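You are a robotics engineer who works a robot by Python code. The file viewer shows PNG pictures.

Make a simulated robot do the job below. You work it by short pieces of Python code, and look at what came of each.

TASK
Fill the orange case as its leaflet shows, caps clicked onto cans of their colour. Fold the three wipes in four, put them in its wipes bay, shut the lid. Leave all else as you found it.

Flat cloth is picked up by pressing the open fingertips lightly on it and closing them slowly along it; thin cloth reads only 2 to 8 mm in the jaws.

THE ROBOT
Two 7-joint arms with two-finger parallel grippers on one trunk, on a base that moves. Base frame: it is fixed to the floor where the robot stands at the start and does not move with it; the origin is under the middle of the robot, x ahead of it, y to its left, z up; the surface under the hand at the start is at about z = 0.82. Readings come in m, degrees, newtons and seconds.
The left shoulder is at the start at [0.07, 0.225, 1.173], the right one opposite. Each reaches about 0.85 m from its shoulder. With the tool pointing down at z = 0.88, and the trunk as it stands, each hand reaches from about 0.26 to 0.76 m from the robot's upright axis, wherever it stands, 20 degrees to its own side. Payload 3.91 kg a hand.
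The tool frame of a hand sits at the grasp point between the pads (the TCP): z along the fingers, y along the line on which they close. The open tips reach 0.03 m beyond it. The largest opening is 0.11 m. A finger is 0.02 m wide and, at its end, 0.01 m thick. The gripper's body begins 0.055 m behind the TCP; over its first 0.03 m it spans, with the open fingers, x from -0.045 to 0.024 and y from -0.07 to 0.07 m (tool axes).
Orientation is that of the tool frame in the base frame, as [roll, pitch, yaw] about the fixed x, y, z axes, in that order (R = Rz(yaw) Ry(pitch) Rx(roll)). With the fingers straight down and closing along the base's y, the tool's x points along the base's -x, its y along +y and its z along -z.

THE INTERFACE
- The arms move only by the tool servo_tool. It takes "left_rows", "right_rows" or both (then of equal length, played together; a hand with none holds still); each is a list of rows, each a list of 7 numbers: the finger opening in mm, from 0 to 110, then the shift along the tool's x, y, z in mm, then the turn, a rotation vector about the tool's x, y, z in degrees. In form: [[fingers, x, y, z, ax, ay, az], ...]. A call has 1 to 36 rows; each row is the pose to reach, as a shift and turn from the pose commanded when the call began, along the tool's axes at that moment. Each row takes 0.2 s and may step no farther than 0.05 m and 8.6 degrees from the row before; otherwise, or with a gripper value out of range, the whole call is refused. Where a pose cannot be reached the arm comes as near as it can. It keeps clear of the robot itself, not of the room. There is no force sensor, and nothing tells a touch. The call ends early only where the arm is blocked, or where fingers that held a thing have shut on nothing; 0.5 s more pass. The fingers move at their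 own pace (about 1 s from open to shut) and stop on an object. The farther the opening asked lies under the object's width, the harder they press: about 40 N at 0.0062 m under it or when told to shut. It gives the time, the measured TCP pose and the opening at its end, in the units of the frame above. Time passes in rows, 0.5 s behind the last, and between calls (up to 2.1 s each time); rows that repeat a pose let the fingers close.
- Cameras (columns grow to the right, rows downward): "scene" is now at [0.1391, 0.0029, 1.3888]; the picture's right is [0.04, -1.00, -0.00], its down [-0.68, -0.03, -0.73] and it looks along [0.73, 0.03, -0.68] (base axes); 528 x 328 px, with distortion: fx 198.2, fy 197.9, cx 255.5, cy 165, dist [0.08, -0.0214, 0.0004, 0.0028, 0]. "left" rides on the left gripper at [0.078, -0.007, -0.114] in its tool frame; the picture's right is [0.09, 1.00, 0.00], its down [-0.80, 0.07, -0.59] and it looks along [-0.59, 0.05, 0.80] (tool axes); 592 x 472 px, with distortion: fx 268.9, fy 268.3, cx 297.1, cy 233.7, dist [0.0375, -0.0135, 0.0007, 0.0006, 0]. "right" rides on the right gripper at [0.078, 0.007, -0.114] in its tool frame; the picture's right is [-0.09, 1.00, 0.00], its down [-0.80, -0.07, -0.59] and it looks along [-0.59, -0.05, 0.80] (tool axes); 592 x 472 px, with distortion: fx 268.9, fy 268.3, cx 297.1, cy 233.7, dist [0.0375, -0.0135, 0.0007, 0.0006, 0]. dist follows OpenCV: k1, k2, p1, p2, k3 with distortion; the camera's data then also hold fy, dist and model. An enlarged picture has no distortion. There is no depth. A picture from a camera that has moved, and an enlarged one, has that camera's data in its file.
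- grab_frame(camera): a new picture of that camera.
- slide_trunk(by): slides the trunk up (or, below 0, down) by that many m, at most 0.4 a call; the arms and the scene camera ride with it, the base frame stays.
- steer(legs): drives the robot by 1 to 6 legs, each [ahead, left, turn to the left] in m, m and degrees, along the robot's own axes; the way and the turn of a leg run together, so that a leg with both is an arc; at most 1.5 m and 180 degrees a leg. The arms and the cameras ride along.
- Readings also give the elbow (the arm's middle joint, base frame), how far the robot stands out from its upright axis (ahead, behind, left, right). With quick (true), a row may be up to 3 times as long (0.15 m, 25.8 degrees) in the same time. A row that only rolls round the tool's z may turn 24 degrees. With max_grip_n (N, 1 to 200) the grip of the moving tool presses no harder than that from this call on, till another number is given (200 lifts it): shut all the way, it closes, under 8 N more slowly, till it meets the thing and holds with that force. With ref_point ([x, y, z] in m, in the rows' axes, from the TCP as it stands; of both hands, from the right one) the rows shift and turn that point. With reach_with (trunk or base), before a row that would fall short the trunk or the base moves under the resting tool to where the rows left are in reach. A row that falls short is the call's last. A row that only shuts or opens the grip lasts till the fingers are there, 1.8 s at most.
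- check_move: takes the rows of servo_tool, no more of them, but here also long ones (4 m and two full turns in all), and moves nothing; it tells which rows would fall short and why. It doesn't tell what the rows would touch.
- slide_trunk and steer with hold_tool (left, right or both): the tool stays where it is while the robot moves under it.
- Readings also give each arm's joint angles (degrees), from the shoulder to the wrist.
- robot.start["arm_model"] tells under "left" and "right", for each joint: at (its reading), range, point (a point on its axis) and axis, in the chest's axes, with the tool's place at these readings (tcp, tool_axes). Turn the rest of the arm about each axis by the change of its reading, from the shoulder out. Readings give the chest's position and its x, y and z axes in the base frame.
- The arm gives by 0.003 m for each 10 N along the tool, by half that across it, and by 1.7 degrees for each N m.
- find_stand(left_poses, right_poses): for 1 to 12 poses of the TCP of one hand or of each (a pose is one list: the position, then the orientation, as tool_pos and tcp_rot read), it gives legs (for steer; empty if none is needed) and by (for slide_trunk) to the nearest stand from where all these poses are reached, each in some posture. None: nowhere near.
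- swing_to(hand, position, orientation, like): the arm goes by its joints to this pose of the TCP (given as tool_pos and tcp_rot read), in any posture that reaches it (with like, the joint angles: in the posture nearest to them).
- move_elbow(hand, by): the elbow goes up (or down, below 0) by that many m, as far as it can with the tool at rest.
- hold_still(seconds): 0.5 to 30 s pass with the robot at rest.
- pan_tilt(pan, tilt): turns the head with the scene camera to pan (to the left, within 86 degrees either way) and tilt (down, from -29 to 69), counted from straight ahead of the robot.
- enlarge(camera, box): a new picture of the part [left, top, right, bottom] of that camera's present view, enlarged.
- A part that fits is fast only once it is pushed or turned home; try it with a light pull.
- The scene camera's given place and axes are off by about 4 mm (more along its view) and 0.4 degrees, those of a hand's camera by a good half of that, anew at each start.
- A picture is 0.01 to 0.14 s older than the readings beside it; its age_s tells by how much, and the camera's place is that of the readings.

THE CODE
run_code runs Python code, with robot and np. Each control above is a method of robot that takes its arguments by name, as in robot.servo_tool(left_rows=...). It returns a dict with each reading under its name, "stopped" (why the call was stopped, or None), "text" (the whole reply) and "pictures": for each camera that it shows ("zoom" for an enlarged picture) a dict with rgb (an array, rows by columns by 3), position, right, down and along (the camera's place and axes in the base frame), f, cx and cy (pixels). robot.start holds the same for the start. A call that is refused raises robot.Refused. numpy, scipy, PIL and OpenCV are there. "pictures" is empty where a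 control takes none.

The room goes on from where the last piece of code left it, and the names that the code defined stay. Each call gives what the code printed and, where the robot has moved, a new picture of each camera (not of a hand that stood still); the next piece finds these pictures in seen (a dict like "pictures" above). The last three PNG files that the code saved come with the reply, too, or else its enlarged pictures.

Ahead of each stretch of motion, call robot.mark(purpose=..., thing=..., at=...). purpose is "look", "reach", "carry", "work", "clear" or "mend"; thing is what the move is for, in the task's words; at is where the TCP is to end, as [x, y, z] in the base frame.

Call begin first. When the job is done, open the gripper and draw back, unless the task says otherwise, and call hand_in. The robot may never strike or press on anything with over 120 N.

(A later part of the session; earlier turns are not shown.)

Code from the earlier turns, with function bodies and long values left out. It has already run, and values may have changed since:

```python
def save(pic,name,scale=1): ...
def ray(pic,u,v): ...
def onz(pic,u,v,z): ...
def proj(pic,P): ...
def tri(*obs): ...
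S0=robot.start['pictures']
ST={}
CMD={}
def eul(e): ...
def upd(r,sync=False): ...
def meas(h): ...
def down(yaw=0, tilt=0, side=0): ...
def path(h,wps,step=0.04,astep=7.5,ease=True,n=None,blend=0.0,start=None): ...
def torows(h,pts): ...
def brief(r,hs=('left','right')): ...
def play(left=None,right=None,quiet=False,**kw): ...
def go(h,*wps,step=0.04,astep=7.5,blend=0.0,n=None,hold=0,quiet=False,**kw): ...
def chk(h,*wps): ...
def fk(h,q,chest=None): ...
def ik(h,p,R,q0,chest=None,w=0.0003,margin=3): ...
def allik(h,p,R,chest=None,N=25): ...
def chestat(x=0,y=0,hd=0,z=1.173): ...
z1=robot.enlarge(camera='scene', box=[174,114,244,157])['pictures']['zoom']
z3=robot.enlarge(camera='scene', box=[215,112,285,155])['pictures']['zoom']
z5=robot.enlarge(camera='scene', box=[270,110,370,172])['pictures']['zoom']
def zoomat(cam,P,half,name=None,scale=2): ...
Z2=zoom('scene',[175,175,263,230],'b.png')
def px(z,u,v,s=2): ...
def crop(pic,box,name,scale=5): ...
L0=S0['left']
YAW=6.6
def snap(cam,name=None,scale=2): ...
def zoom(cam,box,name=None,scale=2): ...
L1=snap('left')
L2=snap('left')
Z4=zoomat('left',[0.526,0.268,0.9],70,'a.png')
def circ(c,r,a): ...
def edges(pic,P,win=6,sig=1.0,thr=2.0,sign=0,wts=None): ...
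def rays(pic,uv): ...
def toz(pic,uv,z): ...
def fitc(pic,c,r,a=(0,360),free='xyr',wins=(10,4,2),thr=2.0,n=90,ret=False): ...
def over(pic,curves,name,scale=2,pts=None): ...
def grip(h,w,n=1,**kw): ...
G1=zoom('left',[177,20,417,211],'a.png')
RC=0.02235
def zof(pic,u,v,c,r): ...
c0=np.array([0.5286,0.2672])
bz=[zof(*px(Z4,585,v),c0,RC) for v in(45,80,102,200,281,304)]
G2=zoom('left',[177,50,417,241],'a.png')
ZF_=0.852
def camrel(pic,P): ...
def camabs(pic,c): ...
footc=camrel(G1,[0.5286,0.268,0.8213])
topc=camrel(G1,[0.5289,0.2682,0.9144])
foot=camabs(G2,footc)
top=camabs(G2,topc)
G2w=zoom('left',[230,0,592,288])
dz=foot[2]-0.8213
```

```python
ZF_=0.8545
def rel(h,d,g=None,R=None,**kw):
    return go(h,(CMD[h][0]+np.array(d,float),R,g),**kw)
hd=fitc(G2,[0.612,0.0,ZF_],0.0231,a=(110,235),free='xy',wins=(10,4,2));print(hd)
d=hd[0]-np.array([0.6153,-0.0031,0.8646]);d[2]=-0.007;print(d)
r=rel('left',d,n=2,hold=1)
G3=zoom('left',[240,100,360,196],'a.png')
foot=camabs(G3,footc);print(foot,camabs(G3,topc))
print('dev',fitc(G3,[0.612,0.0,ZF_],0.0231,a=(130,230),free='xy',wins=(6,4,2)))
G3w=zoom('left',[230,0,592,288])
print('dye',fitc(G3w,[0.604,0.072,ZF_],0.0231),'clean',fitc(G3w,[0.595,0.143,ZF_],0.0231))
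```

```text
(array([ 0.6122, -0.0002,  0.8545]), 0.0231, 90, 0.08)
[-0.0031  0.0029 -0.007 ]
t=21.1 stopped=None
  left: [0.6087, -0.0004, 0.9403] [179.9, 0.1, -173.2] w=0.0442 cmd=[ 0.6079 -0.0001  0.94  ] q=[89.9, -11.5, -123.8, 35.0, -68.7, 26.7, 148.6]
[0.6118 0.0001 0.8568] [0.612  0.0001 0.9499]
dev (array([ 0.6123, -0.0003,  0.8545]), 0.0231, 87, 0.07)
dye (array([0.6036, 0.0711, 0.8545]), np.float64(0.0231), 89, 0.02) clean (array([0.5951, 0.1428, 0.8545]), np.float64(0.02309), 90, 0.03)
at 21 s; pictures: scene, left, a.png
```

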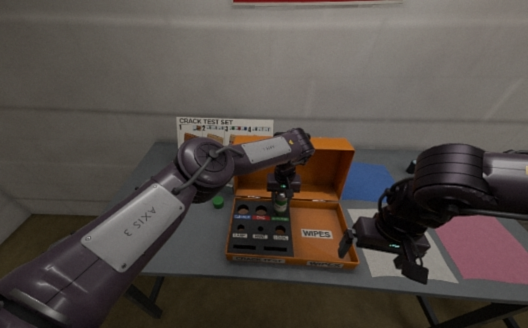

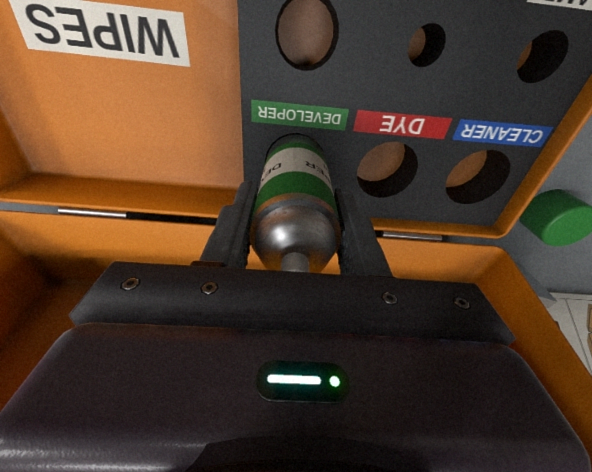

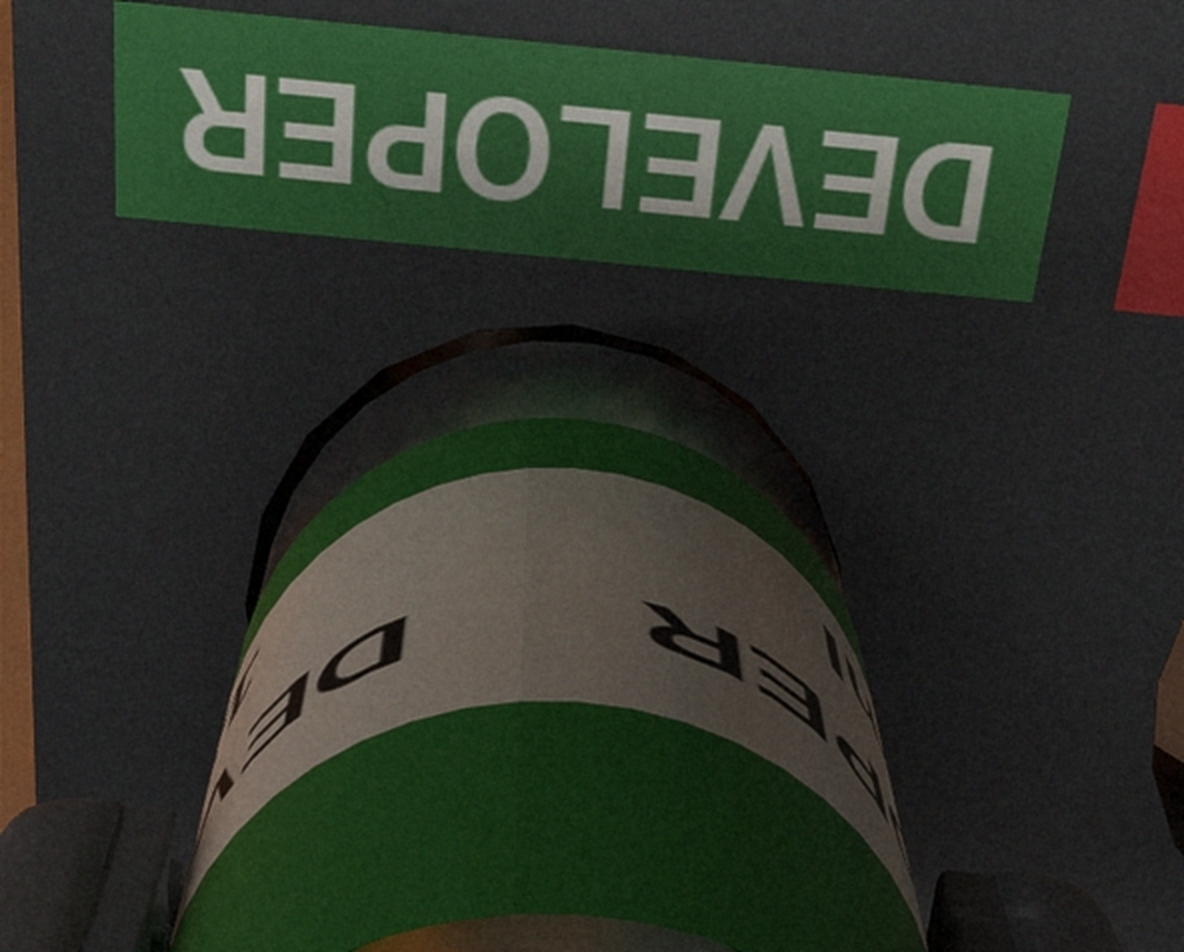

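```python
p=CMD['left'][0]+[0.0004,-0.0004,0]
r=go('left',(p+[0,0,-0.001],),(p+[0,0,-0.012],),step=0.005)
G4=zoom('left',[240,100,360,196],'a.png')
foot=camabs(G4,footc);print(foot);dz=foot[2]-0.8213
for z in bz[2:5]: print(fitc(G4,[*foot[:2],z+dz],RC,a=(140,230),free='xy',wins=(8,4,2)))
```

```text
t=22.1 stopped=None
  left: [0.6093, -0.0011, 0.9285] [-180.0, 0.1, -173.2] w=0.0442 cmd=[ 0.6083 -0.0005  0.928 ] q=[88.2, -12.7, -125.0, 32.5, -67.8, 27.3, 148.1]
[ 0.6122 -0.0006  0.8451]
(array([ 0.6124, -0.0004,  0.8715]), 0.02235, 90, 0.06)
(array([ 0.6125, -0.0004,  0.9081]), 0.02235, 90, 0.05)
(array([ 0.6126, -0.0005,  0.9322]), 0.02235, 44, 0.02)
at 22 s; pictures: scene, left, a.png
```

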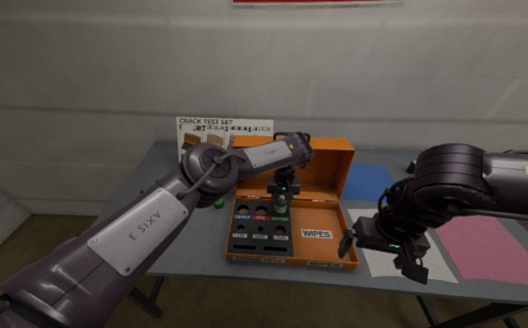

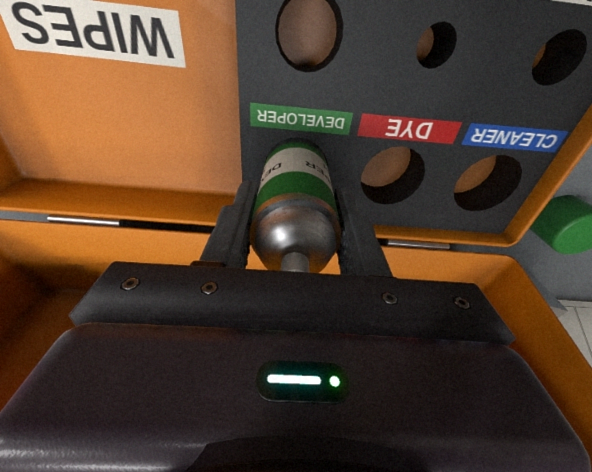

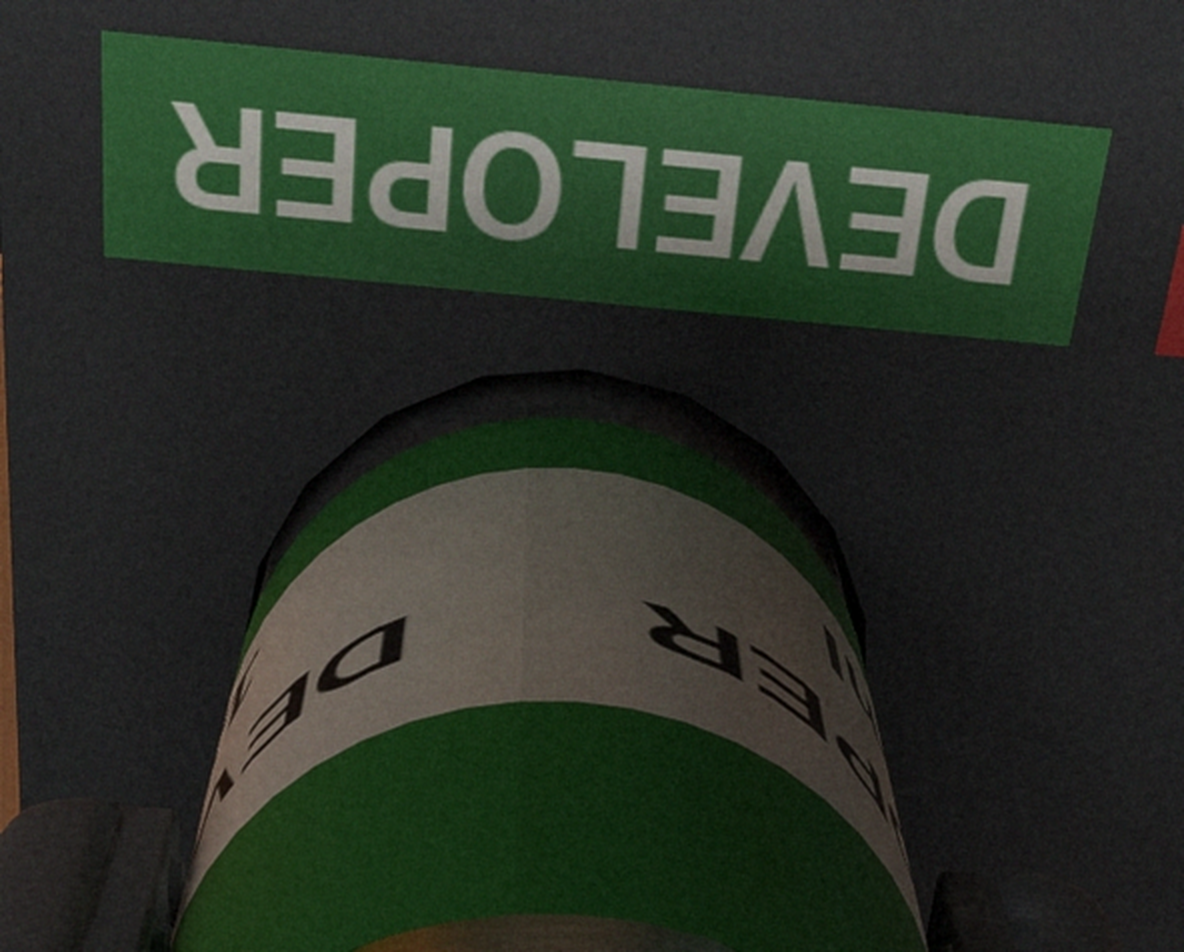

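```python
robot.mark(purpose='work',thing='green developer can',at=[0.609,-0.001,0.907])
r=rel('left',[0,0,-0.025],step=0.007,hold=1)
G5=zoom('left',[240,100,360,196],'a.png')
def canfit(pic,foot,a=(140,230),zs=(3,4)):
    dz=foot[2]-0.8213
    return [fitc(pic,[*foot[:2],bz[i]+dz],RC,a=a,free='xy',wins=(8,4,2)) for i in zs]
foot=camabs(G5,footc);print(foot,canfit(G5,foot))
```

```text
t=23.6 stopped=None
  left: [0.6097, -0.001, 0.9088] [179.9, 0.2, -173.1] w=0.0442 cmd=[ 0.6083 -0.0005  0.903 ] q=[84.5, -15.7, -128.7, 26.0, -66.2, 29.8, 147.0]
[ 0.6126 -0.0005  0.8255] [(array([ 0.6128, -0.0004,  0.8885]), 0.02235, 90, 0.05), (array([ 0.6129, -0.0006,  0.9126]), 0.02235, 45, 0.02)]
at 24 s; pictures: scene, left, a.png
```

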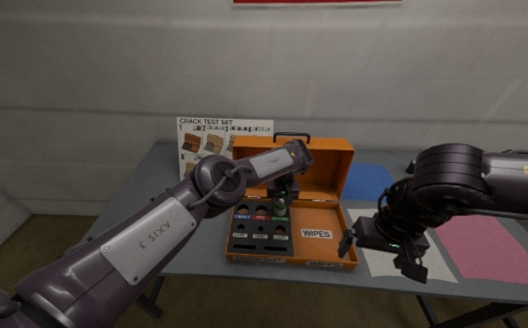

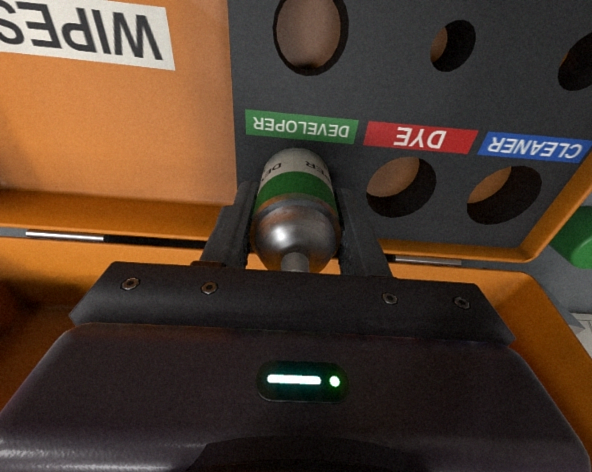

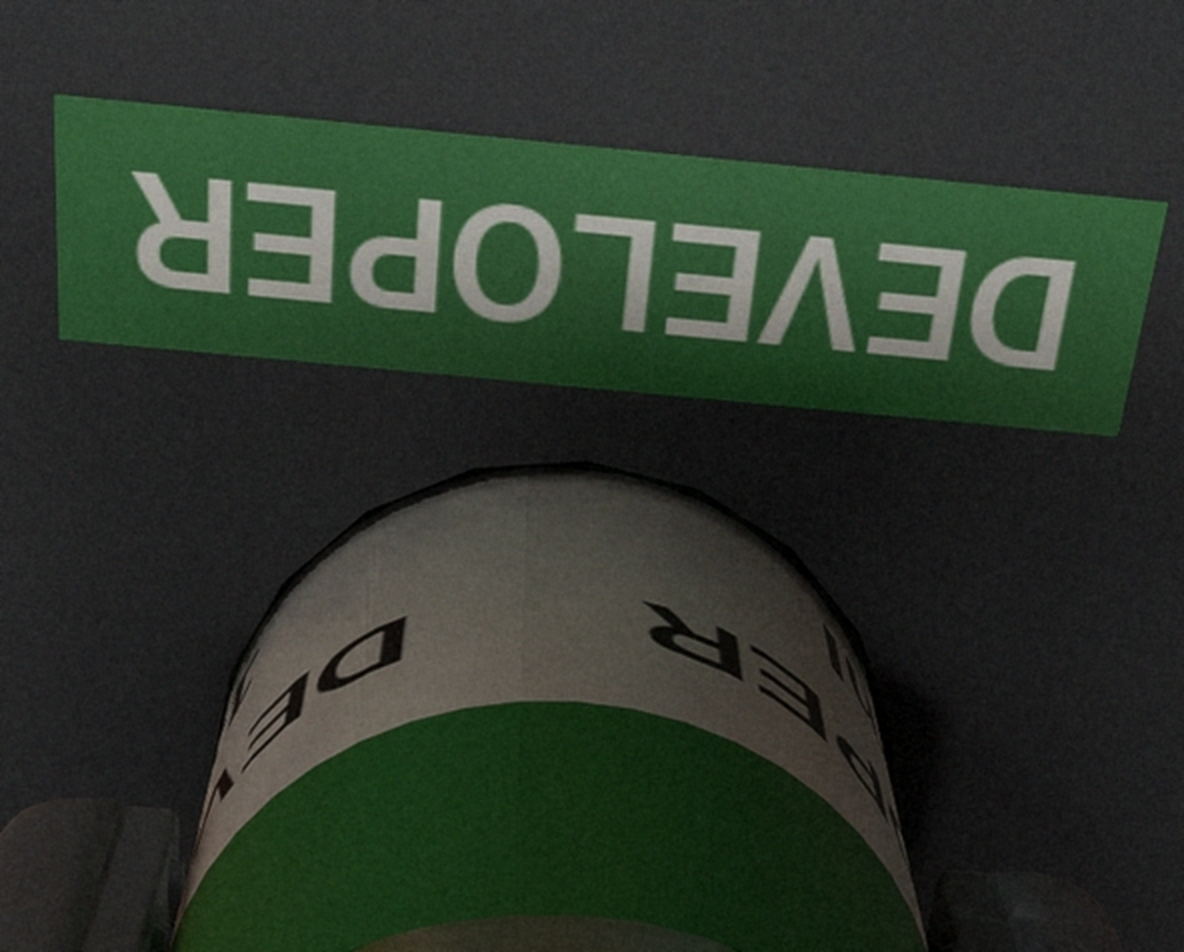

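```python
r=rel('left',[0,0,0.0075],n=2,hold=1)
G6=zoom('left',[240,100,360,196])
foot=camabs(G6,footc);print(foot,canfit(G6,foot))
```

```text
t=24.4 stopped=None
  left: [0.6096, -0.0014, 0.9107] [179.9, 0.1, -173.2] w=0.0442 cmd=[ 0.6083 -0.0005  0.9105] q=[85.3, -14.7, -127.0, 28.1, -66.6, 28.2, 147.2]
[ 0.6126 -0.0009  0.8272] [(array([ 0.6129, -0.0008,  0.8903]), 0.02235, 90, 0.06), (array([ 0.6129, -0.0009,  0.9143]), 0.02235, 44, 0.02)]
at 24 s; pictures: scene, 056_zoom.png
```

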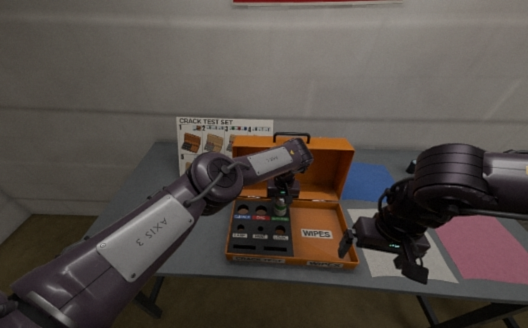

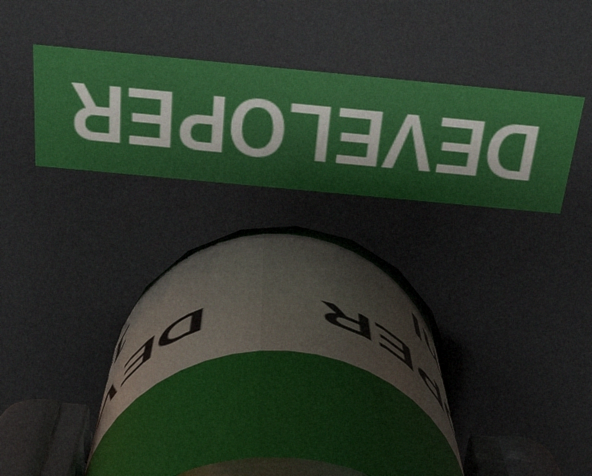

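```python
r=rel('left',[0,0,-0.003],n=1,quiet=True)
robot.mark(purpose='clear',thing='green developer can',at=[0.42,0.25,1.06])
r=grip('left',62,quiet=True)
p=CMD['left'][0]
r=go('left',(p+[0,0,0.085],None,64),([0.52,0.08,1.05],None,70),([0.43,0.27,1.06],down(0),80),blend=0.8)
r=upd(robot.pan_tilt(pan=0,tilt=69))
PD=snap('scene','a.png')
print(r['text'])
```

```text
t=28.5 stopped=None
  left: [0.4282, 0.2712, 1.0599] [-180.0, 0.1, -179.6] w=0.0791 cmd=[0.43 0.27 1.06] q=[120.2, 58.7, -120.2, 116.0, -79.7, 11.7, 144.7]
time: 29.8
left_tool_pos: [0.4278, 0.2705, 1.0601]
left_tcp_rot: [-179.9, 0.1, -179.7]
left_width: 0.0791
left_joint angles: [120.2, 58.7, -120.1, 116.2, -79.7, 11.7, 144.8]
left_elbow: [0.222, 0.472, 1.37]
right_tool_pos: [0.3909, -0.2089, 1.055]
right_tcp_rot: [180.0, -0.2, -180.0]
right_width: 0.1099
right_joint angles: [133.0, 46.4, -134.8, 126.6, -64.5, 16.2, 162.5]
right_elbow: [0.238, -0.432, 1.43]
trunk travel left (down, up): [-0.788, 0.152]
robot x, y, heading: [0.0044, -0.0005, 0.2]
stands out: [0.48, 0.26, 0.55, 0.51]
chest position: [0.0047, 0.0004, 1.2925]
chest axes: [[1.0, 0.0, -0.0037], [0.0, 1.0, -0.0003], [0.0037, 0.0003, 1.0]]
head pan, tilt: [0.0, 68.8]
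at 30 s; pictures: scene, left, a.png
```

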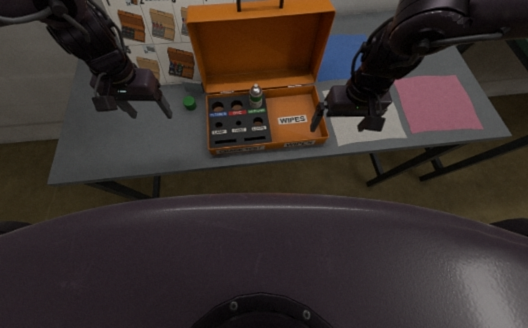

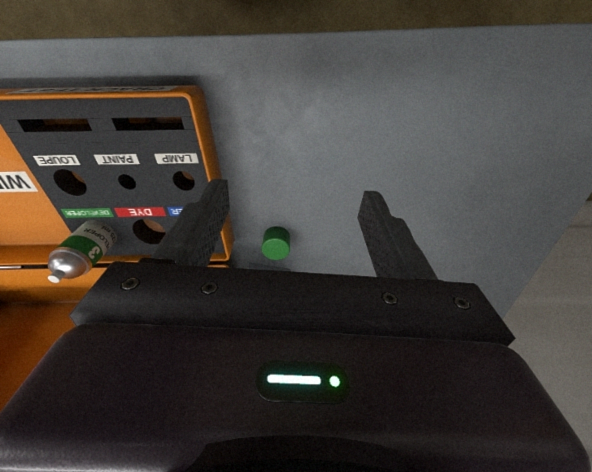

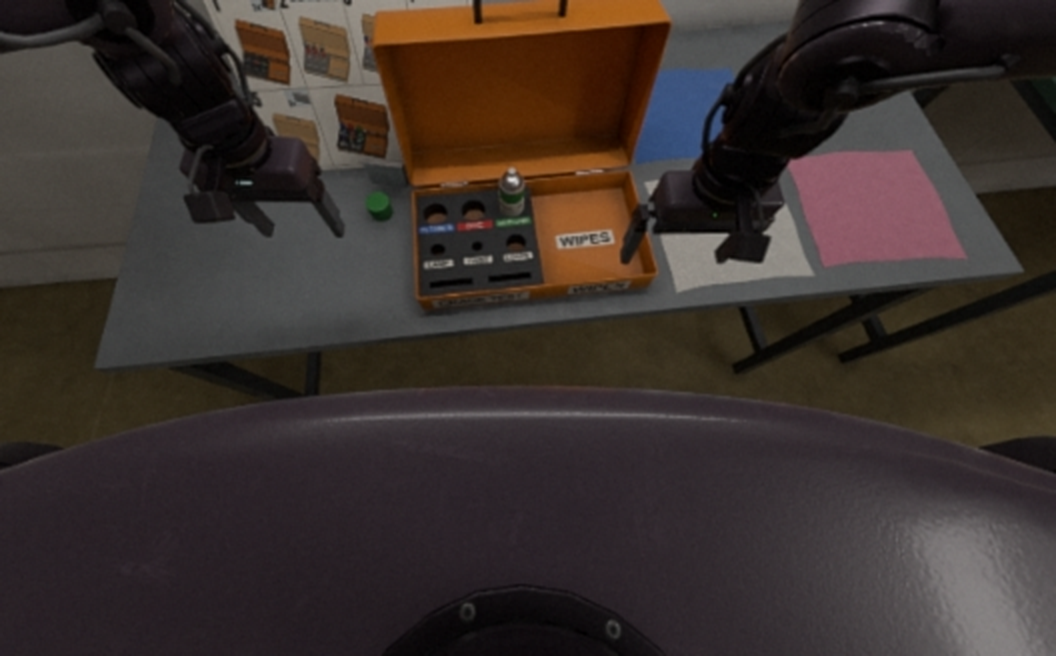

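```python
TA=6.8
def T2B(u,v,z=None):
    a=np.radians(TA);p=[u*np.cos(a)-v*np.sin(a),u*np.sin(a)+v*np.cos(a)]
    return np.array(p+([z] if z is not None else []))
def B2T(p):
    a=np.radians(TA);return np.array([p[0]*np.cos(a)+p[1]*np.sin(a),-p[0]*np.sin(a)+p[1]*np.cos(a)]+list(p[2:]))
print('legs',B2T(onz(*px(PD,738,371),0)),B2T(onz(*px(PD,842,360),0)))
print('front',B2T(onz(*px(PD,97,367),0.82)),B2T(onz(*px(PD,1022,270),0.82)))
print('base?',onz(S0['right'],350,3,0.25),onz(S0['right'],350,3,0.1))
def leg(x,y,hd,cur=None):
    x0,y0,h0=cur if cur is not None else ST['robot x, y, heading'];th=np.radians(hd-h0);a=np.radians(h0)
    d=np.array([[np.cos(a),np.sin(a)],[-np.sin(a),np.cos(a)]])@np.array([x-x0,y-y0])
    if abs(th)>1e-4:
        V=np.array([[np.sin(th),-(1-np.cos(th))],[1-np.cos(th),np.sin(th)]])/th;d=np.linalg.solve(V,d)
    return [round(float(d[0]),4),round(float(d[1]),4),round(float(hd-h0),2)]
def drive(*tg,**kw):
    """targets (u,v,heading relative to the table normal)"""
    legs=[];cur=None
    for u,v,hd in tg:
        x,y=T2B(u,v);legs.append(leg(x,y,hd+TA,cur));cur=(x,y,hd+TA)
    t0=ST['time'];r=upd(robot.steer(legs=legs,**kw),True)
    b=r['robot x, y, heading'];print('legs',legs,'took',round(r['time']-t0,1),'at',B2T(b[:2]),round(b[2]-TA,1),'stopped',r['stopped'])
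    if r['stopped']: print(r['text'])
    return r
def look(pan,tilt,name='a.png'):
    upd(robot.pan_tilt(pan=pan,tilt=tilt));return snap('scene',name)
print(B2T(meas('left')[0]),B2T(meas('right')[0]))
```

```text
legs [ 0.4113 -0.9014  0.    ] [ 0.4118 -1.2812  0.    ]
front [0.3776 0.6366 0.82  ] [ 0.3684 -0.9358  0.82  ]
base? [ 0.2644 -0.0606  0.25  ] [ 0.2565 -0.0375  0.1   ]
[0.4568 0.2179 1.0601] [ 0.3634 -0.2537  1.055 ]
at 30 s; pictures: none, as the robot has not moved
```

```python
robot.mark(purpose='look',thing='cans and caps behind the lid',at=list(T2B(0.45,-0.25,1.06)))
r=drive((0.06,-0.60,15))
PE=look(0,38)
```

```text
legs [[0.0117, -0.605, 21.6]] took 3.7 at [ 0.0561 -0.6003] 14.8 stopped None
at 35 s; pictures: scene, right, left, a.png
```

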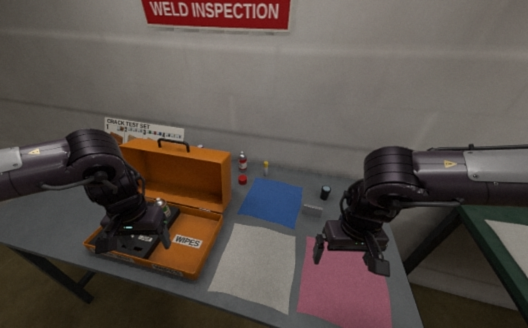

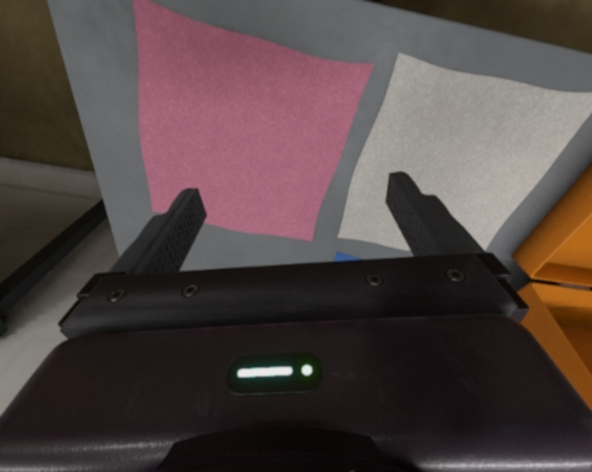

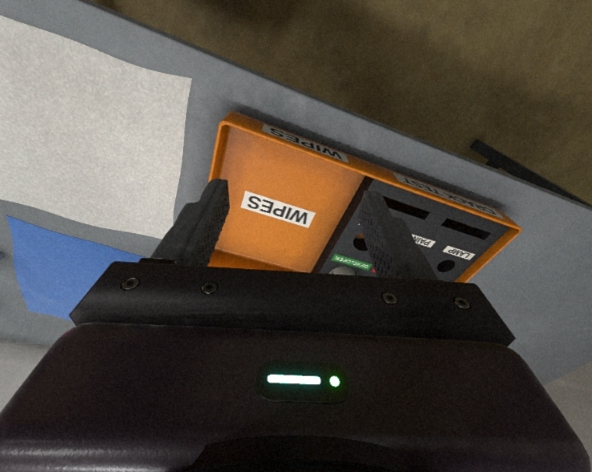

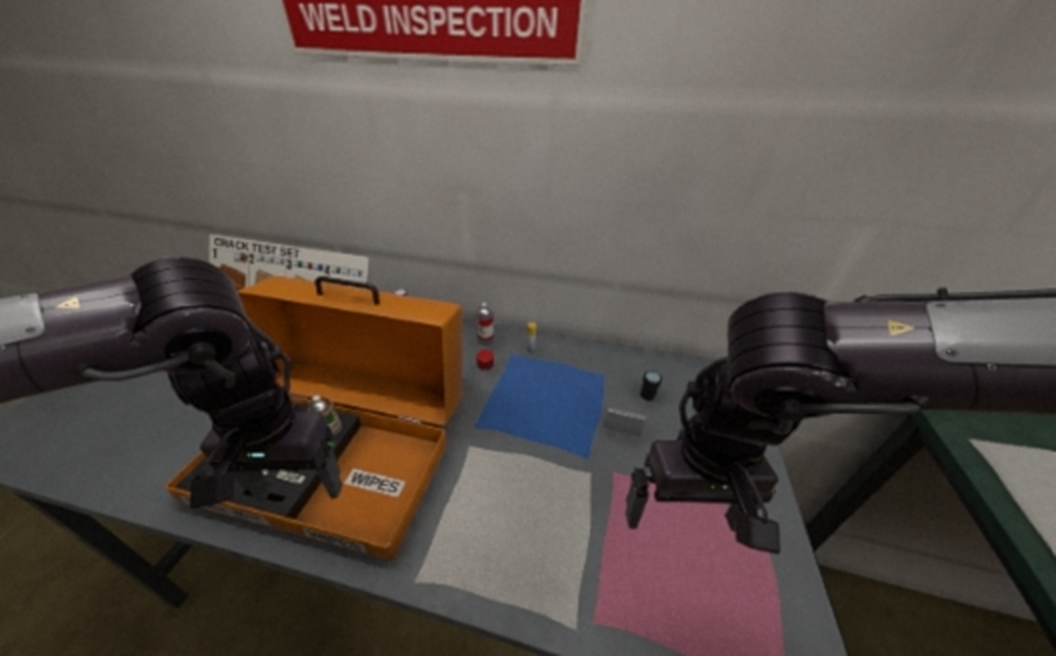

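```python
E1=zoom('scene',[185,130,285,192],'a.png')
E2=zoom('scene',[230,165,350,240],'b.png')
E3=zoom('scene',[100,110,200,172],'c.png')
```

```text
at 35 s; pictures: a.png, b.png, c.png
```

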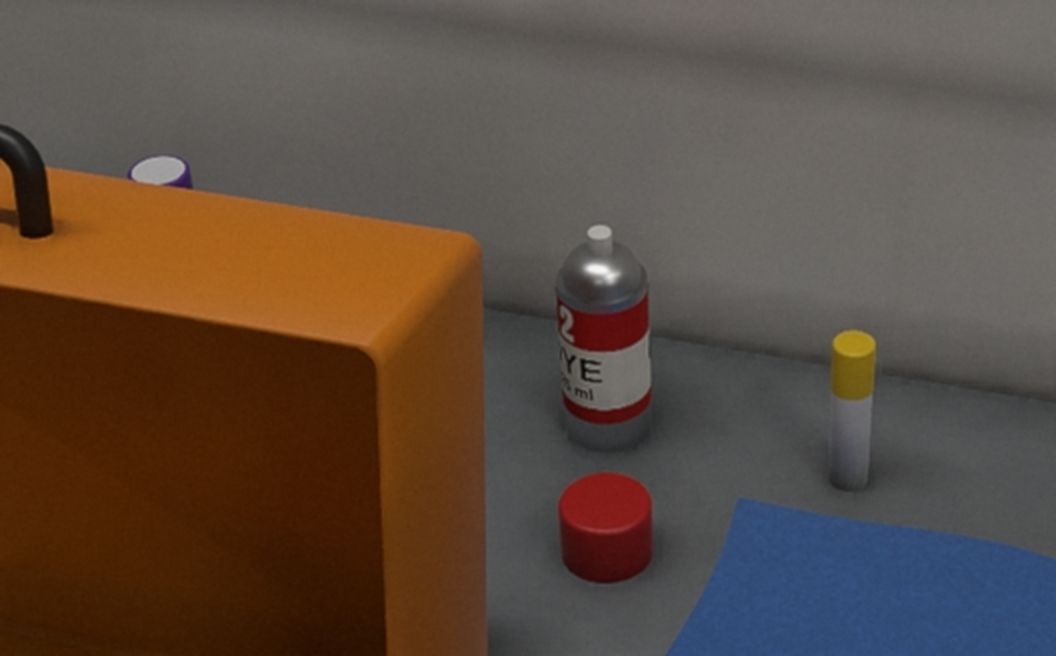

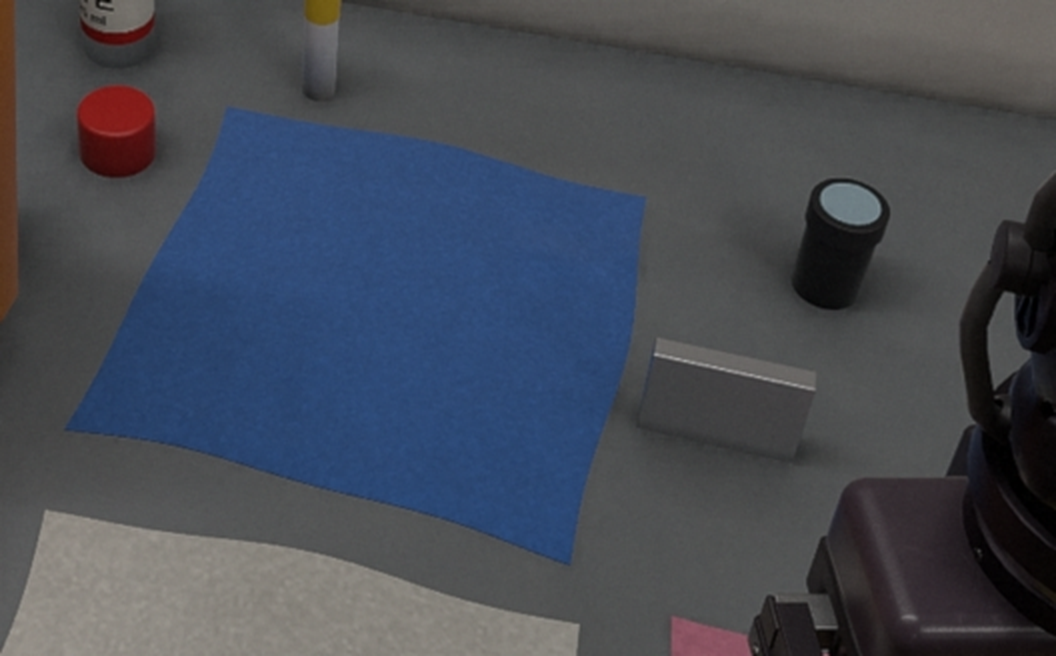

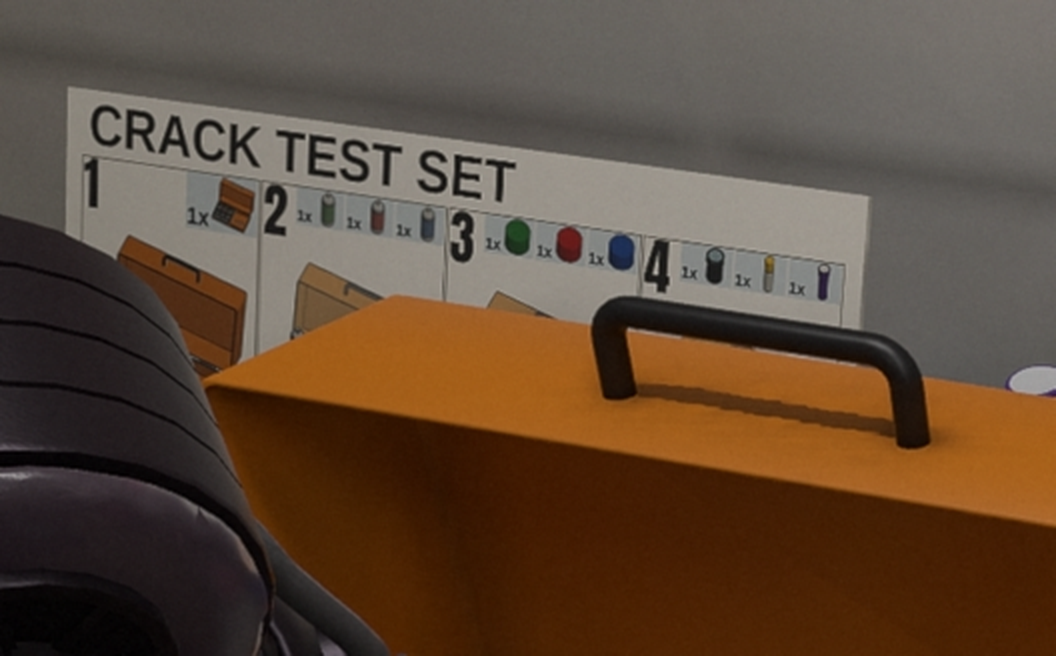

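```python
ZT=0.8213
print('red nozzle',B2T(tri(px(E1,599,233),px(z5,543,293))[0]),B2T(onz(*px(E1,599,233),0.941)))
print('red cap',B2T(onz(*px(E1,606,501),0.855)),B2T(onz(*px(E1,607,555),ZT)))
print('paint foot',B2T(onz(*px(E1,849,478),ZT)),[ (z,B2T(onz(*px(E1,854,343),z))) for z in(0.91,0.92)])
print('lamp top',[B2T(onz(*px(E1,159,170),z)) for z in (0.91,0.93,0.95)])
print('loupe',B2T(onz(*px(E2,826,284),ZT)),[B2T(onz(*px(E2,850,204),z)) for z in(0.88,0.89)])
print('block',B2T(onz(*px(E2,640,426),ZT)),B2T(onz(*px(E2,796,457),ZT)),B2T(onz(*px(E2,654,355),0.871)),B2T(onz(*px(E2,814,389),0.871)))
for k,uv in dict(bFL=(228,108),bFR=(646,197),bNR=(571,565),bNL=(65,431),wFL=(46,511),wFR=(580,625),pFL=(671,618)).items(): print(k,B2T(onz(*px(E2,*uv),ZT)))
print('far edge',B2T(onz(*px(E1,500,309),ZT)),B2T(onz(*px(E1,1050,400),ZT)))
print('lid front R',B2T(tri(px(E1,379,352),px(z5,900,432))[0]),'back R',B2T(tri(px(E1,478,238),px(z5,803,305))[0]))
print('lid front L',B2T(tri(px(E3,204,381),px(z3,270,522))[0]),'back L',B2T(tri(px(E3,392,295),px(z3,330,353))[0]))
print('leaf TL',B2T(tri(px(E3,68,87),px(z1,49,49))[0]),'leaf TR',B2T(tri(px(E3,870,197),px(z3,888,126))[0]))
print('handle',B2T(tri(px(E3,612,305),px(z5,80,247))[0]),B2T(tri(px(E3,895,350),px(z5,425,260))[0]))
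for k,p in dict(dev=[0.6122,-0.0003,0.8545],dye=[0.6036,0.0711,0],clean=[0.5951,0.1428,0],cap=[0.619,0.252,0]).items(): print(k,B2T(p))
print('block1',B2T(onz(*px(Z2,505,92),0.871)),B2T(onz(*px(Z2,692,133),0.871)))
```

```text
red nozzle [ 0.9907 -0.2794  0.9374] [ 0.9839 -0.2816  0.941 ]
red cap [ 0.8908 -0.3113  0.855 ] [ 0.8895 -0.3108  0.8213]
paint foot [ 0.9742 -0.4112  0.8213] [(0.91, array([ 0.9698, -0.4117,  0.91  ])), (0.92, array([ 0.9569, -0.4142,  0.92  ]))]
lamp top [array([ 1.0233, -0.0226,  0.91  ]), array([ 0.9958, -0.0404,  0.93  ]), array([ 0.9683, -0.0582,  0.95  ])]
loupe [ 0.8895 -0.7054  0.8213] [array([ 0.8903, -0.7053,  0.88  ]), array([ 0.8793, -0.7031,  0.89  ])]
block [ 0.7698 -0.6171  0.8213] [ 0.7702 -0.6911  0.8213] [ 0.7721 -0.6163  0.871 ] [ 0.7704 -0.6896  0.871 ]
bFL [ 0.944  -0.3622  0.8213]
bFR [ 0.9315 -0.608   0.8213]
bNR [ 0.6826 -0.5928  0.8213]
bNL [ 0.6951 -0.3459  0.8213]
wFL [ 0.6491 -0.3524  0.8213]
wFR [ 0.6531 -0.5999  0.8213]
pFL [ 0.6668 -0.6385  0.8213]
far edge [ 1.064  -0.1928  0.8213] [ 1.062  -0.4998  0.8213]
lid front R [ 0.6926 -0.3057  1.0903] back R [ 0.7854 -0.3047  1.0748]
lid front L [0.6929 0.1098 1.0924] back L [0.7825 0.1079 1.0787]
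leaf TL [0.8993 0.3806 1.0837] leaf TR [ 0.9034 -0.0368  1.0804]
handle [ 0.7373 -0.0409  1.1221] [ 0.7367 -0.1547  1.1216]
dev [ 0.6079 -0.0728  0.8545]
dye [ 0.6078 -0.0009  0.    ]
clean [0.6078 0.0713 0.    ]
cap [0.6445 0.1769 0.    ]
block1 [0.7194 0.1985 0.871 ] [0.7034 0.1278 0.871 ]
at 35 s; pictures: none, as the robot has not moved
```

```python
def TD(yaw=0,tilt=0,side=0): return down(yaw+TA,tilt,side)
def stand(u,v,hd,z=1.29):
    x,y=T2B(u,v);return chestat(x,y,hd+TA,z)
def spheres(h,q,chest=None,w=0.06):
    P,R,J=fk(h,q,chest);S=[]
    def cap(a,b,r,n,nm):
        for t in np.linspace(0,1,n): S.append((*(a+(b-a)*t),r,nm))
    cap(J[1],J[3],0.06,6,0);cap(J[3],J[4],0.047,8,1);cap(J[4],J[5],0.058,3,2);cap(J[5],P+R.apply([0,0,-0.11]),0.048,4,3)
    for y in(-0.05,0,0.05):
        for x in(-0.025,0.004):
            for z in (-0.075,-0.09): S.append((*(P+R.apply([x,y,z])),0.024,4))
    S.append((*(P+R.apply([0.082,0,-0.12])),0.03,5))
    for sg in(-1,1):
        for z in(0.02,0,-0.02,-0.04): S.append((*(P+R.apply([0,sg*(w/2+0.008),z])),0.012,6))
    return np.array(S)
NM=['upper','fore','j5','wrist','body','cam','finger']
def boxd(Q,c,ax,hs):
    d=np.abs((Q-c)@np.array(ax).T)-hs
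    return np.linalg.norm(np.maximum(d,0),axis=1)+np.minimum(d.max(1),0)
la=np.radians(9.5);LUP=np.array([np.sin(la),0,np.cos(la)]);LBK=np.array([np.cos(la),0,-np.sin(la)])
LTOP=np.array([0.693,-0.098,1.091])
def obst():
    ax=[LBK,[0,1,0],LUP];O={}
    O['lidtop']=(LTOP+LBK*0.047,ax,np.array([0.047,0.209,0.002]))
    O['lidback']=(LTOP+LBK*0.093-LUP*0.115,ax,np.array([0.002,0.209,0.115]))
    for nm,sg in(('lidL',1),('lidR',-1)): O[nm]=(LTOP+LBK*0.047-LUP*0.115+np.array([0,sg*0.207,0]),ax,np.array([0.047,0.002,0.115]))
    O['handle']=(np.array([0.735,-0.098,1.105]),ax,np.array([0.007,0.063,0.024]))
    d=np.array([0.15,0,0.262]);L=np.linalg.norm(d);d/=L
    O['leaf']=(np.array([0.826,0.172,0.952]),[[d[2],0,-d[0]],[0,1,0],d],np.array([0.003,0.21,L/2]))
    O['wall']=(np.array([1.575,0,1.0]),np.eye(3),np.array([0.5,3,2]))
    return O
OB=obst()
def clear(h,q,chest=None,w=0.06,top=3,ob=None):
    S=spheres(h,q,chest,w);Q=np.array([B2T(p) for p in S[:,:3]]);res=[]
    for k,(c,ax,hs) in (ob or OB).items():
        d=boxd(Q,c,ax,hs)-S[:,3];i=np.argmin(d);res.append((round(float(d[i]),3),k,NM[int(S[i,4])]))
    return sorted(res)[:top]
Q0=[110,30,-120,90,-60,20,145]
def ev(h,t,R,ch,q0=Q0,name=''):
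    q,e,a=ik(h,T2B(*t),R,q0,ch,w=0.0001)
    print(f'{name:8s}',np.round(q), 'OK ' if e<0.002 and a<1 else f'short {e:.3f} {a:.1f}',clear(h,q,ch,top=2));return q
for st in [(0.17,-0.38,45,1.29),(0.2,-0.3,50,1.29),(0.2,-0.3,50,1.22),(0.2,-0.2,50,1.29)]:
    print(st);ch=stand(*st)
    ev('right',(0.987,-0.281,0.905),TD(30),ch,name='redcan')
    ev('right',(0.987,-0.281,0.905),TD(20,15),ch,name='redcan15')
    ev('right',(0.89,-0.311,0.853),TD(30),ch,name='redcap')
    ev('right',(0.973,-0.411,0.9),TD(10),ch,name='paint')
    ev('right',(1.0,-0.035,0.91),TD(80),ch,name='lamp')
    ev('right',(0.608,0,0.91),TD(60),ch,name='dye')
    ev('right',(0.608,0.071,0.91),TD(60),ch,name='clean')
    ev('right',(0.608,-0.073,0.96),TD(60),ch,name='dev')
```

```text
(0.17, -0.38, 45, 1.29)
redcan   [  79.   25. -144.   11.  -47.   49.  121.] short 0.018 6.5 [(0.041, 'wall', 'body'), (0.049, 'lidtop', 'fore')]
redcan15 [  87.   33. -141.   32.  -39.   31.  137.] OK  [(0.042, 'wall', 'body'), (0.062, 'lidtop', 'fore')]
redcap   [  88.   38. -140.   49.  -46.   30.  128.] OK  [(0.018, 'lidback', 'j5'), (0.018, 'lidtop', 'j5')]
paint    [  77.   35. -144.   12.  -53.   54.  127.] OK  [(0.046, 'wall', 'j5'), (0.085, 'lidtop', 'fore')]
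lamp     [  79.   10. -144.    9.  -32.   40.   95.] short 0.082 22.5 [(0.007, 'handle', 'fore'), (0.011, 'leaf', 'body')]
dye      [  94.   -2. -131.   55.  -56.   26.  138.] OK  [(0.027, 'lidtop', 'j5'), (0.065, 'handle', 'j5')]
clean    [  84.  -20. -144.   21.  -56.   44.  134.] short 0.006 2.1 [(0.025, 'lidL', 'body'), (0.031, 'lidtop', 'j5')]
dev      [ 103.   16. -125.   82.  -61.   17.  142.] OK  [(0.025, 'lidtop', 'body'), (0.045, 'handle', 'body')]
(0.2, -0.3, 50, 1.29)
redcan   [  90.   46. -144.   37.  -51.   41.  116.] OK  [(0.017, 'wall', 'body'), (0.094, 'lidtop', 'fore')]
redcan15 [  99.   62. -138.   62.  -43.   13.  129.] OK  [(0.042, 'wall', 'body'), (0.078, 'lidback', 'cam')]
redcap   [  97.   64. -142.   71.  -47.   16.  122.] OK  [(0.035, 'lidtop', 'j5'), (0.036, 'lidR', 'j5')]
paint    [  97.   65. -144.   49.  -52.   32.  124.] OK  [(0.044, 'wall', 'j5'), (0.13, 'lidtop', 'fore')]
lamp     [  80.   18. -144.   11.  -43.   46.   85.] short 0.035 11.7 [(-0.0, 'leaf', 'j5'), (0.017, 'handle', 'fore')]
dye      [  99.   22. -126.   89.  -57.    9.  147.] OK  [(0.027, 'lidtop', 'j5'), (0.065, 'handle', 'j5')]
clean    [  96.    9. -126.   70.  -58.   17.  144.] OK  [(0.017, 'lidL', 'body'), (0.027, 'lidtop', 'j5')]
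dev      [ 108.   36. -127.  109.  -61.    6.  150.] OK  [(0.025, 'lidtop', 'body'), (0.045, 'handle', 'body')]
(0.2, -0.3, 50, 1.22)
redcan   [ 102.   49. -144.   42.  -62.   38.  109.] OK  [(0.017, 'wall', 'body'), (0.086, 'lidtop', 'fore')]
redcan15 [ 111.   66. -138.   67.  -54.   11.  124.] OK  [(0.042, 'wall', 'body'), (0.078, 'lidback', 'cam')]
redcap   [ 110.   70. -140.   77.  -61.   13.  118.] OK  [(0.036, 'lidback', 'cam'), (0.037, 'lidR', 'cam')]
paint    [ 111.   68. -144.   52.  -67.   26.  116.] OK  [(0.044, 'wall', 'j5'), (0.13, 'lidtop', 'fore')]
lamp     [  87.   19. -144.   13.  -52.   48.   79.] short 0.030 11.0 [(-0.007, 'leaf', 'j5'), (-0.001, 'handle', 'fore')]
dye      [ 107.   24. -123.   94.  -63.   14.  149.] OK  [(0.027, 'lidtop', 'j5'), (0.065, 'handle', 'j5')]
clean    [ 104.   11. -124.   76.  -63.   21.  145.] OK  [(0.017, 'lidL', 'body'), (0.027, 'lidtop', 'j5')]
dev      [ 117.   38. -123.  112.  -68.   14.  151.] OK  [(0.025, 'lidtop', 'body'), (0.045, 'handle', 'body')]
(0.2, -0.2, 50, 1.29)
redcan   [  94.   59. -144.   43.  -52.   36.  106.] OK  [(0.017, 'wall', 'body'), (0.102, 'lidtop', 'fore')]
redcan15 [ 103.   75. -139.   65.  -44.   11.  117.] OK  [(0.042, 'wall', 'body'), (0.078, 'lidback', 'cam')]
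redcap   [ 101.   78. -143.   73.  -50.   14.  109.] OK  [(0.036, 'lidback', 'cam'), (0.037, 'lidR', 'cam')]
paint    [  94.   72. -144.   43.  -52.   35.  112.] OK  [(0.044, 'wall', 'j5'), (0.114, 'lidtop', 'fore')]
lamp     [  80.   25. -144.   12.  -49.   50.   74.] short 0.015 5.5 [(0.001, 'leaf', 'j5'), (0.017, 'wall', 'body')]
dye      [ 103.   38. -130.  109.  -56.   -0.  148.] OK  [(0.027, 'lidtop', 'j5'), (0.065, 'handle', 'j5')]
clean    [ 100.   26. -127.   96.  -57.    6.  148.] OK  [(0.017, 'lidL', 'body'), (0.027, 'lidtop', 'j5')]
dev      [ 113.   54. -133.  126.  -63.   -2.  146.] OK  [(0.025, 'lidtop', 'body'), (0.045, 'handle', 'body')]
at 35 s; pictures: none, as the robot has not moved
```

```python
for st in [(0.19,-0.22,30,1.33),(0.19,-0.25,40,1.33),(0.19,-0.22,30,1.40)]:
    print(st);ch=stand(*st)
    ev('right',(0.987,-0.281,0.905),TD(20,20),ch,name='redcan')
    ev('right',(0.90,-0.43,1.0),TD(20,20),ch,name='w1')
    ev('right',(0.70,-0.43,1.0),TD(20,10),ch,name='w2')
    ev('right',(0.59,-0.40,1.0),TD(30,0),ch,name='w3')
    ev('right',(0.59,-0.40,1.0),TD(30,-15),ch,name='w3b')
    ev('right',(0.57,-0.2,1.03),TD(40,10),ch,name='w4')
    ev('right',(0.608,0.0,0.91),TD(45,20),ch,name='dye')
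    ev('right',(0.608,0.071,0.91),TD(50,20),ch,name='clean')
    ev('right',(0.9,-0.28,1.2),TD(20,30),ch,name='o1')
    ev('right',(0.74,-0.25,1.22),TD(20,30),ch,name='o2')
    ev('right',(0.74,-0.25,1.22),TD(20,55),ch,name='o2b')
    ev('right',(0.6,-0.12,1.2),TD(45,30),ch,name='o3')
    ev('right',(0.6,-0.12,1.2),TD(45,55),ch,name='o3b')
```

```text
(0.19, -0.22, 30, 1.33)
redcan   [  84.   35. -135.   41.  -32.   20.  128.] OK  [(0.049, 'wall', 'body'), (0.06, 'lidtop', 'j5')]
w1       [ 112.   75. -135.   82.  -49.    3.  108.] OK  [(0.085, 'lidR', 'body'), (0.085, 'lidback', 'body')]
w2       [ 101.  101. -115.  120.  -71.  -13.  117.] OK  [(0.048, 'lidR', 'body'), (0.049, 'lidtop', 'body')]
w3       [ 100.  101. -116.  136.  -80.  -13.  125.] OK  [(0.085, 'lidR', 'body'), (0.088, 'lidtop', 'body')]
w3b      [ 123.   80. -144.  126.  -81.    2.  132.] short 0.011 0.5 [(0.054, 'lidR', 'wrist'), (0.054, 'lidtop', 'wrist')]
w4       [ 115.   49. -127.  138.  -63.  -11.  163.] OK  [(0.06, 'lidtop', 'body'), (0.087, 'lidR', 'body')]
dye      [  92.   12. -126.   96.  -46.  -20.  156.] OK  [(0.073, 'lidtop', 'j5'), (0.093, 'handle', 'body')]
clean    [  90.    2. -125.   81.  -46.  -12.  151.] OK  [(0.046, 'lidL', 'finger'), (0.069, 'lidtop', 'j5')]
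o1       [ 130.   63. -125.   93.  -66.   -1.  128.] OK  [(0.14, 'lidtop', 'finger'), (0.141, 'lidback', 'finger')]
o2       [ 141.   69. -121.  127.  -81.   -3.  155.] OK  [(0.076, 'handle', 'finger'), (0.103, 'lidtop', 'finger')]
o2b      [ 66.  81. -47. 141. -81. -37. 151.] OK  [(0.081, 'handle', 'finger'), (0.11, 'lidtop', 'finger')]
o3       [ 132.   47. -108.  139.  -70.   -0.  167.] OK  [(0.096, 'lidtop', 'finger'), (0.099, 'handle', 'finger')]
o3b      [103.  50. -86. 141. -81. -32. 165.] short 0.035 6.1 [(0.079, 'handle', 'finger'), (0.087, 'lidtop', 'finger')]
(0.19, -0.25, 40, 1.33)
redcan   [  88.   50. -135.   53.  -32.   13.  129.] OK  [(0.049, 'wall', 'body'), (0.067, 'lidtop', 'j5')]
w1       [ 105.   93. -120.   88.  -56.   -5.  104.] OK  [(0.085, 'lidR', 'body'), (0.085, 'lidback', 'body')]
w2       [  93.  115. -108.  125.  -70.  -14.  118.] OK  [(0.048, 'lidR', 'body'), (0.049, 'lidtop', 'body')]
w3       [  93.  113. -110.  141.  -79.  -14.  126.] OK  [(0.085, 'lidR', 'body'), (0.088, 'lidtop', 'body')]
w3b      [ 47.  99. -69. 132. -81.   1. 133.] OK  [(0.064, 'lidR', 'body'), (0.064, 'lidtop', 'wrist')]
w4       [ 114.   58. -127.  141.  -68.  -14.  168.] OK  [(0.06, 'lidtop', 'body'), (0.087, 'lidR', 'body')]
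dye      [  93.   20. -127.   99.  -47.  -21.  160.] OK  [(0.073, 'lidtop', 'j5'), (0.093, 'handle', 'body')]
clean    [  91.   10. -126.   84.  -46.  -14.  155.] OK  [(0.046, 'lidL', 'finger'), (0.069, 'lidtop', 'j5')]
o1       [ 129.   78. -117.   98.  -77.   -9.  127.] OK  [(0.14, 'lidtop', 'finger'), (0.141, 'lidback', 'finger')]
o2       [ 163.   70. -144.  130.  -81.   -2.  161.] short 0.017 0.4 [(0.066, 'handle', 'finger'), (0.1, 'lidtop', 'finger')]
o2b      [ 12.  93.   7. 141. -81. -32. 157.] short 0.019 3.3 [(0.08, 'handle', 'finger'), (0.113, 'lidtop', 'finger')]
o3       [ 125.   56. -100.  141.  -81.   -1.  169.] short 0.003 1.5 [(0.093, 'lidtop', 'finger'), (0.096, 'handle', 'finger')]
o3b      [112.  55. -95. 141. -81. -27. 169.] short 0.047 8.7 [(0.073, 'handle', 'finger'), (0.084, 'lidtop', 'finger')]
(0.19, -0.22, 30, 1.4)
redcan   [  69.   24. -143.   19.  -19.   30.  138.] OK  [(0.046, 'lidback', 'j5'), (0.046, 'lidtop', 'j5')]
w1       [ 102.   69. -140.   77.  -34.    5.  113.] OK  [(0.085, 'lidR', 'body'), (0.085, 'lidback', 'body')]
w2       [  97.   96. -126.  114.  -54.  -16.  113.] OK  [(0.048, 'lidR', 'body'), (0.049, 'lidtop', 'body')]
w3       [  95.   94. -129.  128.  -63.  -20.  119.] OK  [(0.085, 'lidR', 'body'), (0.088, 'lidtop', 'body')]
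w3b      [ 106.   78. -140.  120.  -70.   -4.  128.] OK  [(0.064, 'lidR', 'body'), (0.064, 'lidtop', 'wrist')]
w4       [ 104.   45. -133.  131.  -54.  -22.  157.] OK  [(0.06, 'lidtop', 'body'), (0.087, 'lidR', 'body')]
dye      [  83.    9. -130.   86.  -39.  -22.  151.] OK  [(0.073, 'lidtop', 'j5'), (0.093, 'handle', 'body')]
clean    [  81.   -2. -129.   71.  -39.  -13.  146.] OK  [(0.046, 'lidL', 'finger'), (0.069, 'lidtop', 'j5')]
o1       [ 123.   65. -129.   95.  -57.   -5.  128.] OK  [(0.14, 'lidtop', 'finger'), (0.141, 'lidback', 'finger')]
o2       [ 127.   72. -119.  128.  -75.  -14.  153.] OK  [(0.076, 'handle', 'finger'), (0.103, 'lidtop', 'finger')]
o2b      [ 115.   88. -118.  141.  -53.  -48.  137.] OK  [(0.081, 'handle', 'finger'), (0.11, 'lidtop', 'finger')]
o3       [ 124.   45. -116.  139.  -64.  -15.  166.] OK  [(0.096, 'lidtop', 'finger'), (0.099, 'handle', 'finger')]
o3b      [ 16.  34. -21. 141. -81. -69. 112.] short 0.026 2.0 [(0.08, 'handle', 'finger'), (0.082, 'lidtop', 'finger')]
at 35 s; pictures: none, as the robot has not moved
```

```python
def R2B(a,b_,z):
    x,y,h=ST['robot x, y, heading'];h=np.radians(h)
    return np.array([x+a*np.cos(h)-b_*np.sin(h),y+a*np.sin(h)+b_*np.cos(h),z])
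def RD(yaw=0,tilt=0,side=0): return down(yaw+ST['robot x, y, heading'][2],tilt,side)
robot.mark(purpose='reach',thing='red dye can',at=list(T2B(0.987,-0.281,0.905)))
r=upd(robot.slide_trunk(by=0.04),True)
chk('right',(R2B(0.38,-0.51,1.07),RD(0,20)))
r=go('right',(R2B(0.38,-0.51,1.07),RD(0,20),80))
r=drive((0.11,-0.22,30))
print(r['text'])
PF=look(-20,42)
```

```text
every row is in reach
t=39.3 stopped=None
  right: [0.6668, -0.9243, 1.0703] [179.8, 20.2, -158.6] w=0.0789 cmd=[ 0.668  -0.9238  1.07  ] q=[108.7, 108.0, -106.5, 110.8, -72.9, -5.7, 92.0]
legs [[0.1953, 0.3322, 15.2]] took 3.0 at [ 0.1059 -0.2228] 29.6 stopped None
time: 42.3
left_tool_pos: [0.3164, 0.2619, 1.1002]
left_tcp_rot: [180.0, 0.1, -143.2]
left_width: 0.0791
left_joint angles: [119.8, 58.6, -120.2, 115.9, -79.5, 11.5, 144.7]
left_elbow: [0.032, 0.303, 1.411]
right_tool_pos: [0.7428, -0.3939, 1.0708]
right_tcp_rot: [179.8, 20.2, -143.7]
right_width: 0.0789
right_joint angles: [108.7, 108.1, -106.4, 110.9, -73.0, -5.7, 92.1]
right_elbow: [0.44, -0.624, 1.305]
trunk travel left (down, up): [-0.83, 0.11]
robot x, y, heading: [0.1315, -0.2087, 36.4]
stands out: [0.48, 0.26, 0.55, 0.57]
chest position: [0.136, -0.2076, 1.3343]
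chest axes: [[0.8043, 0.5942, -0.0031], [-0.5942, 0.8043, 0.0003], [0.0027, 0.0016, 1.0]]
head pan, tilt: [0.0, 38.0]
at 44 s; pictures: scene, right, left, a.png
```

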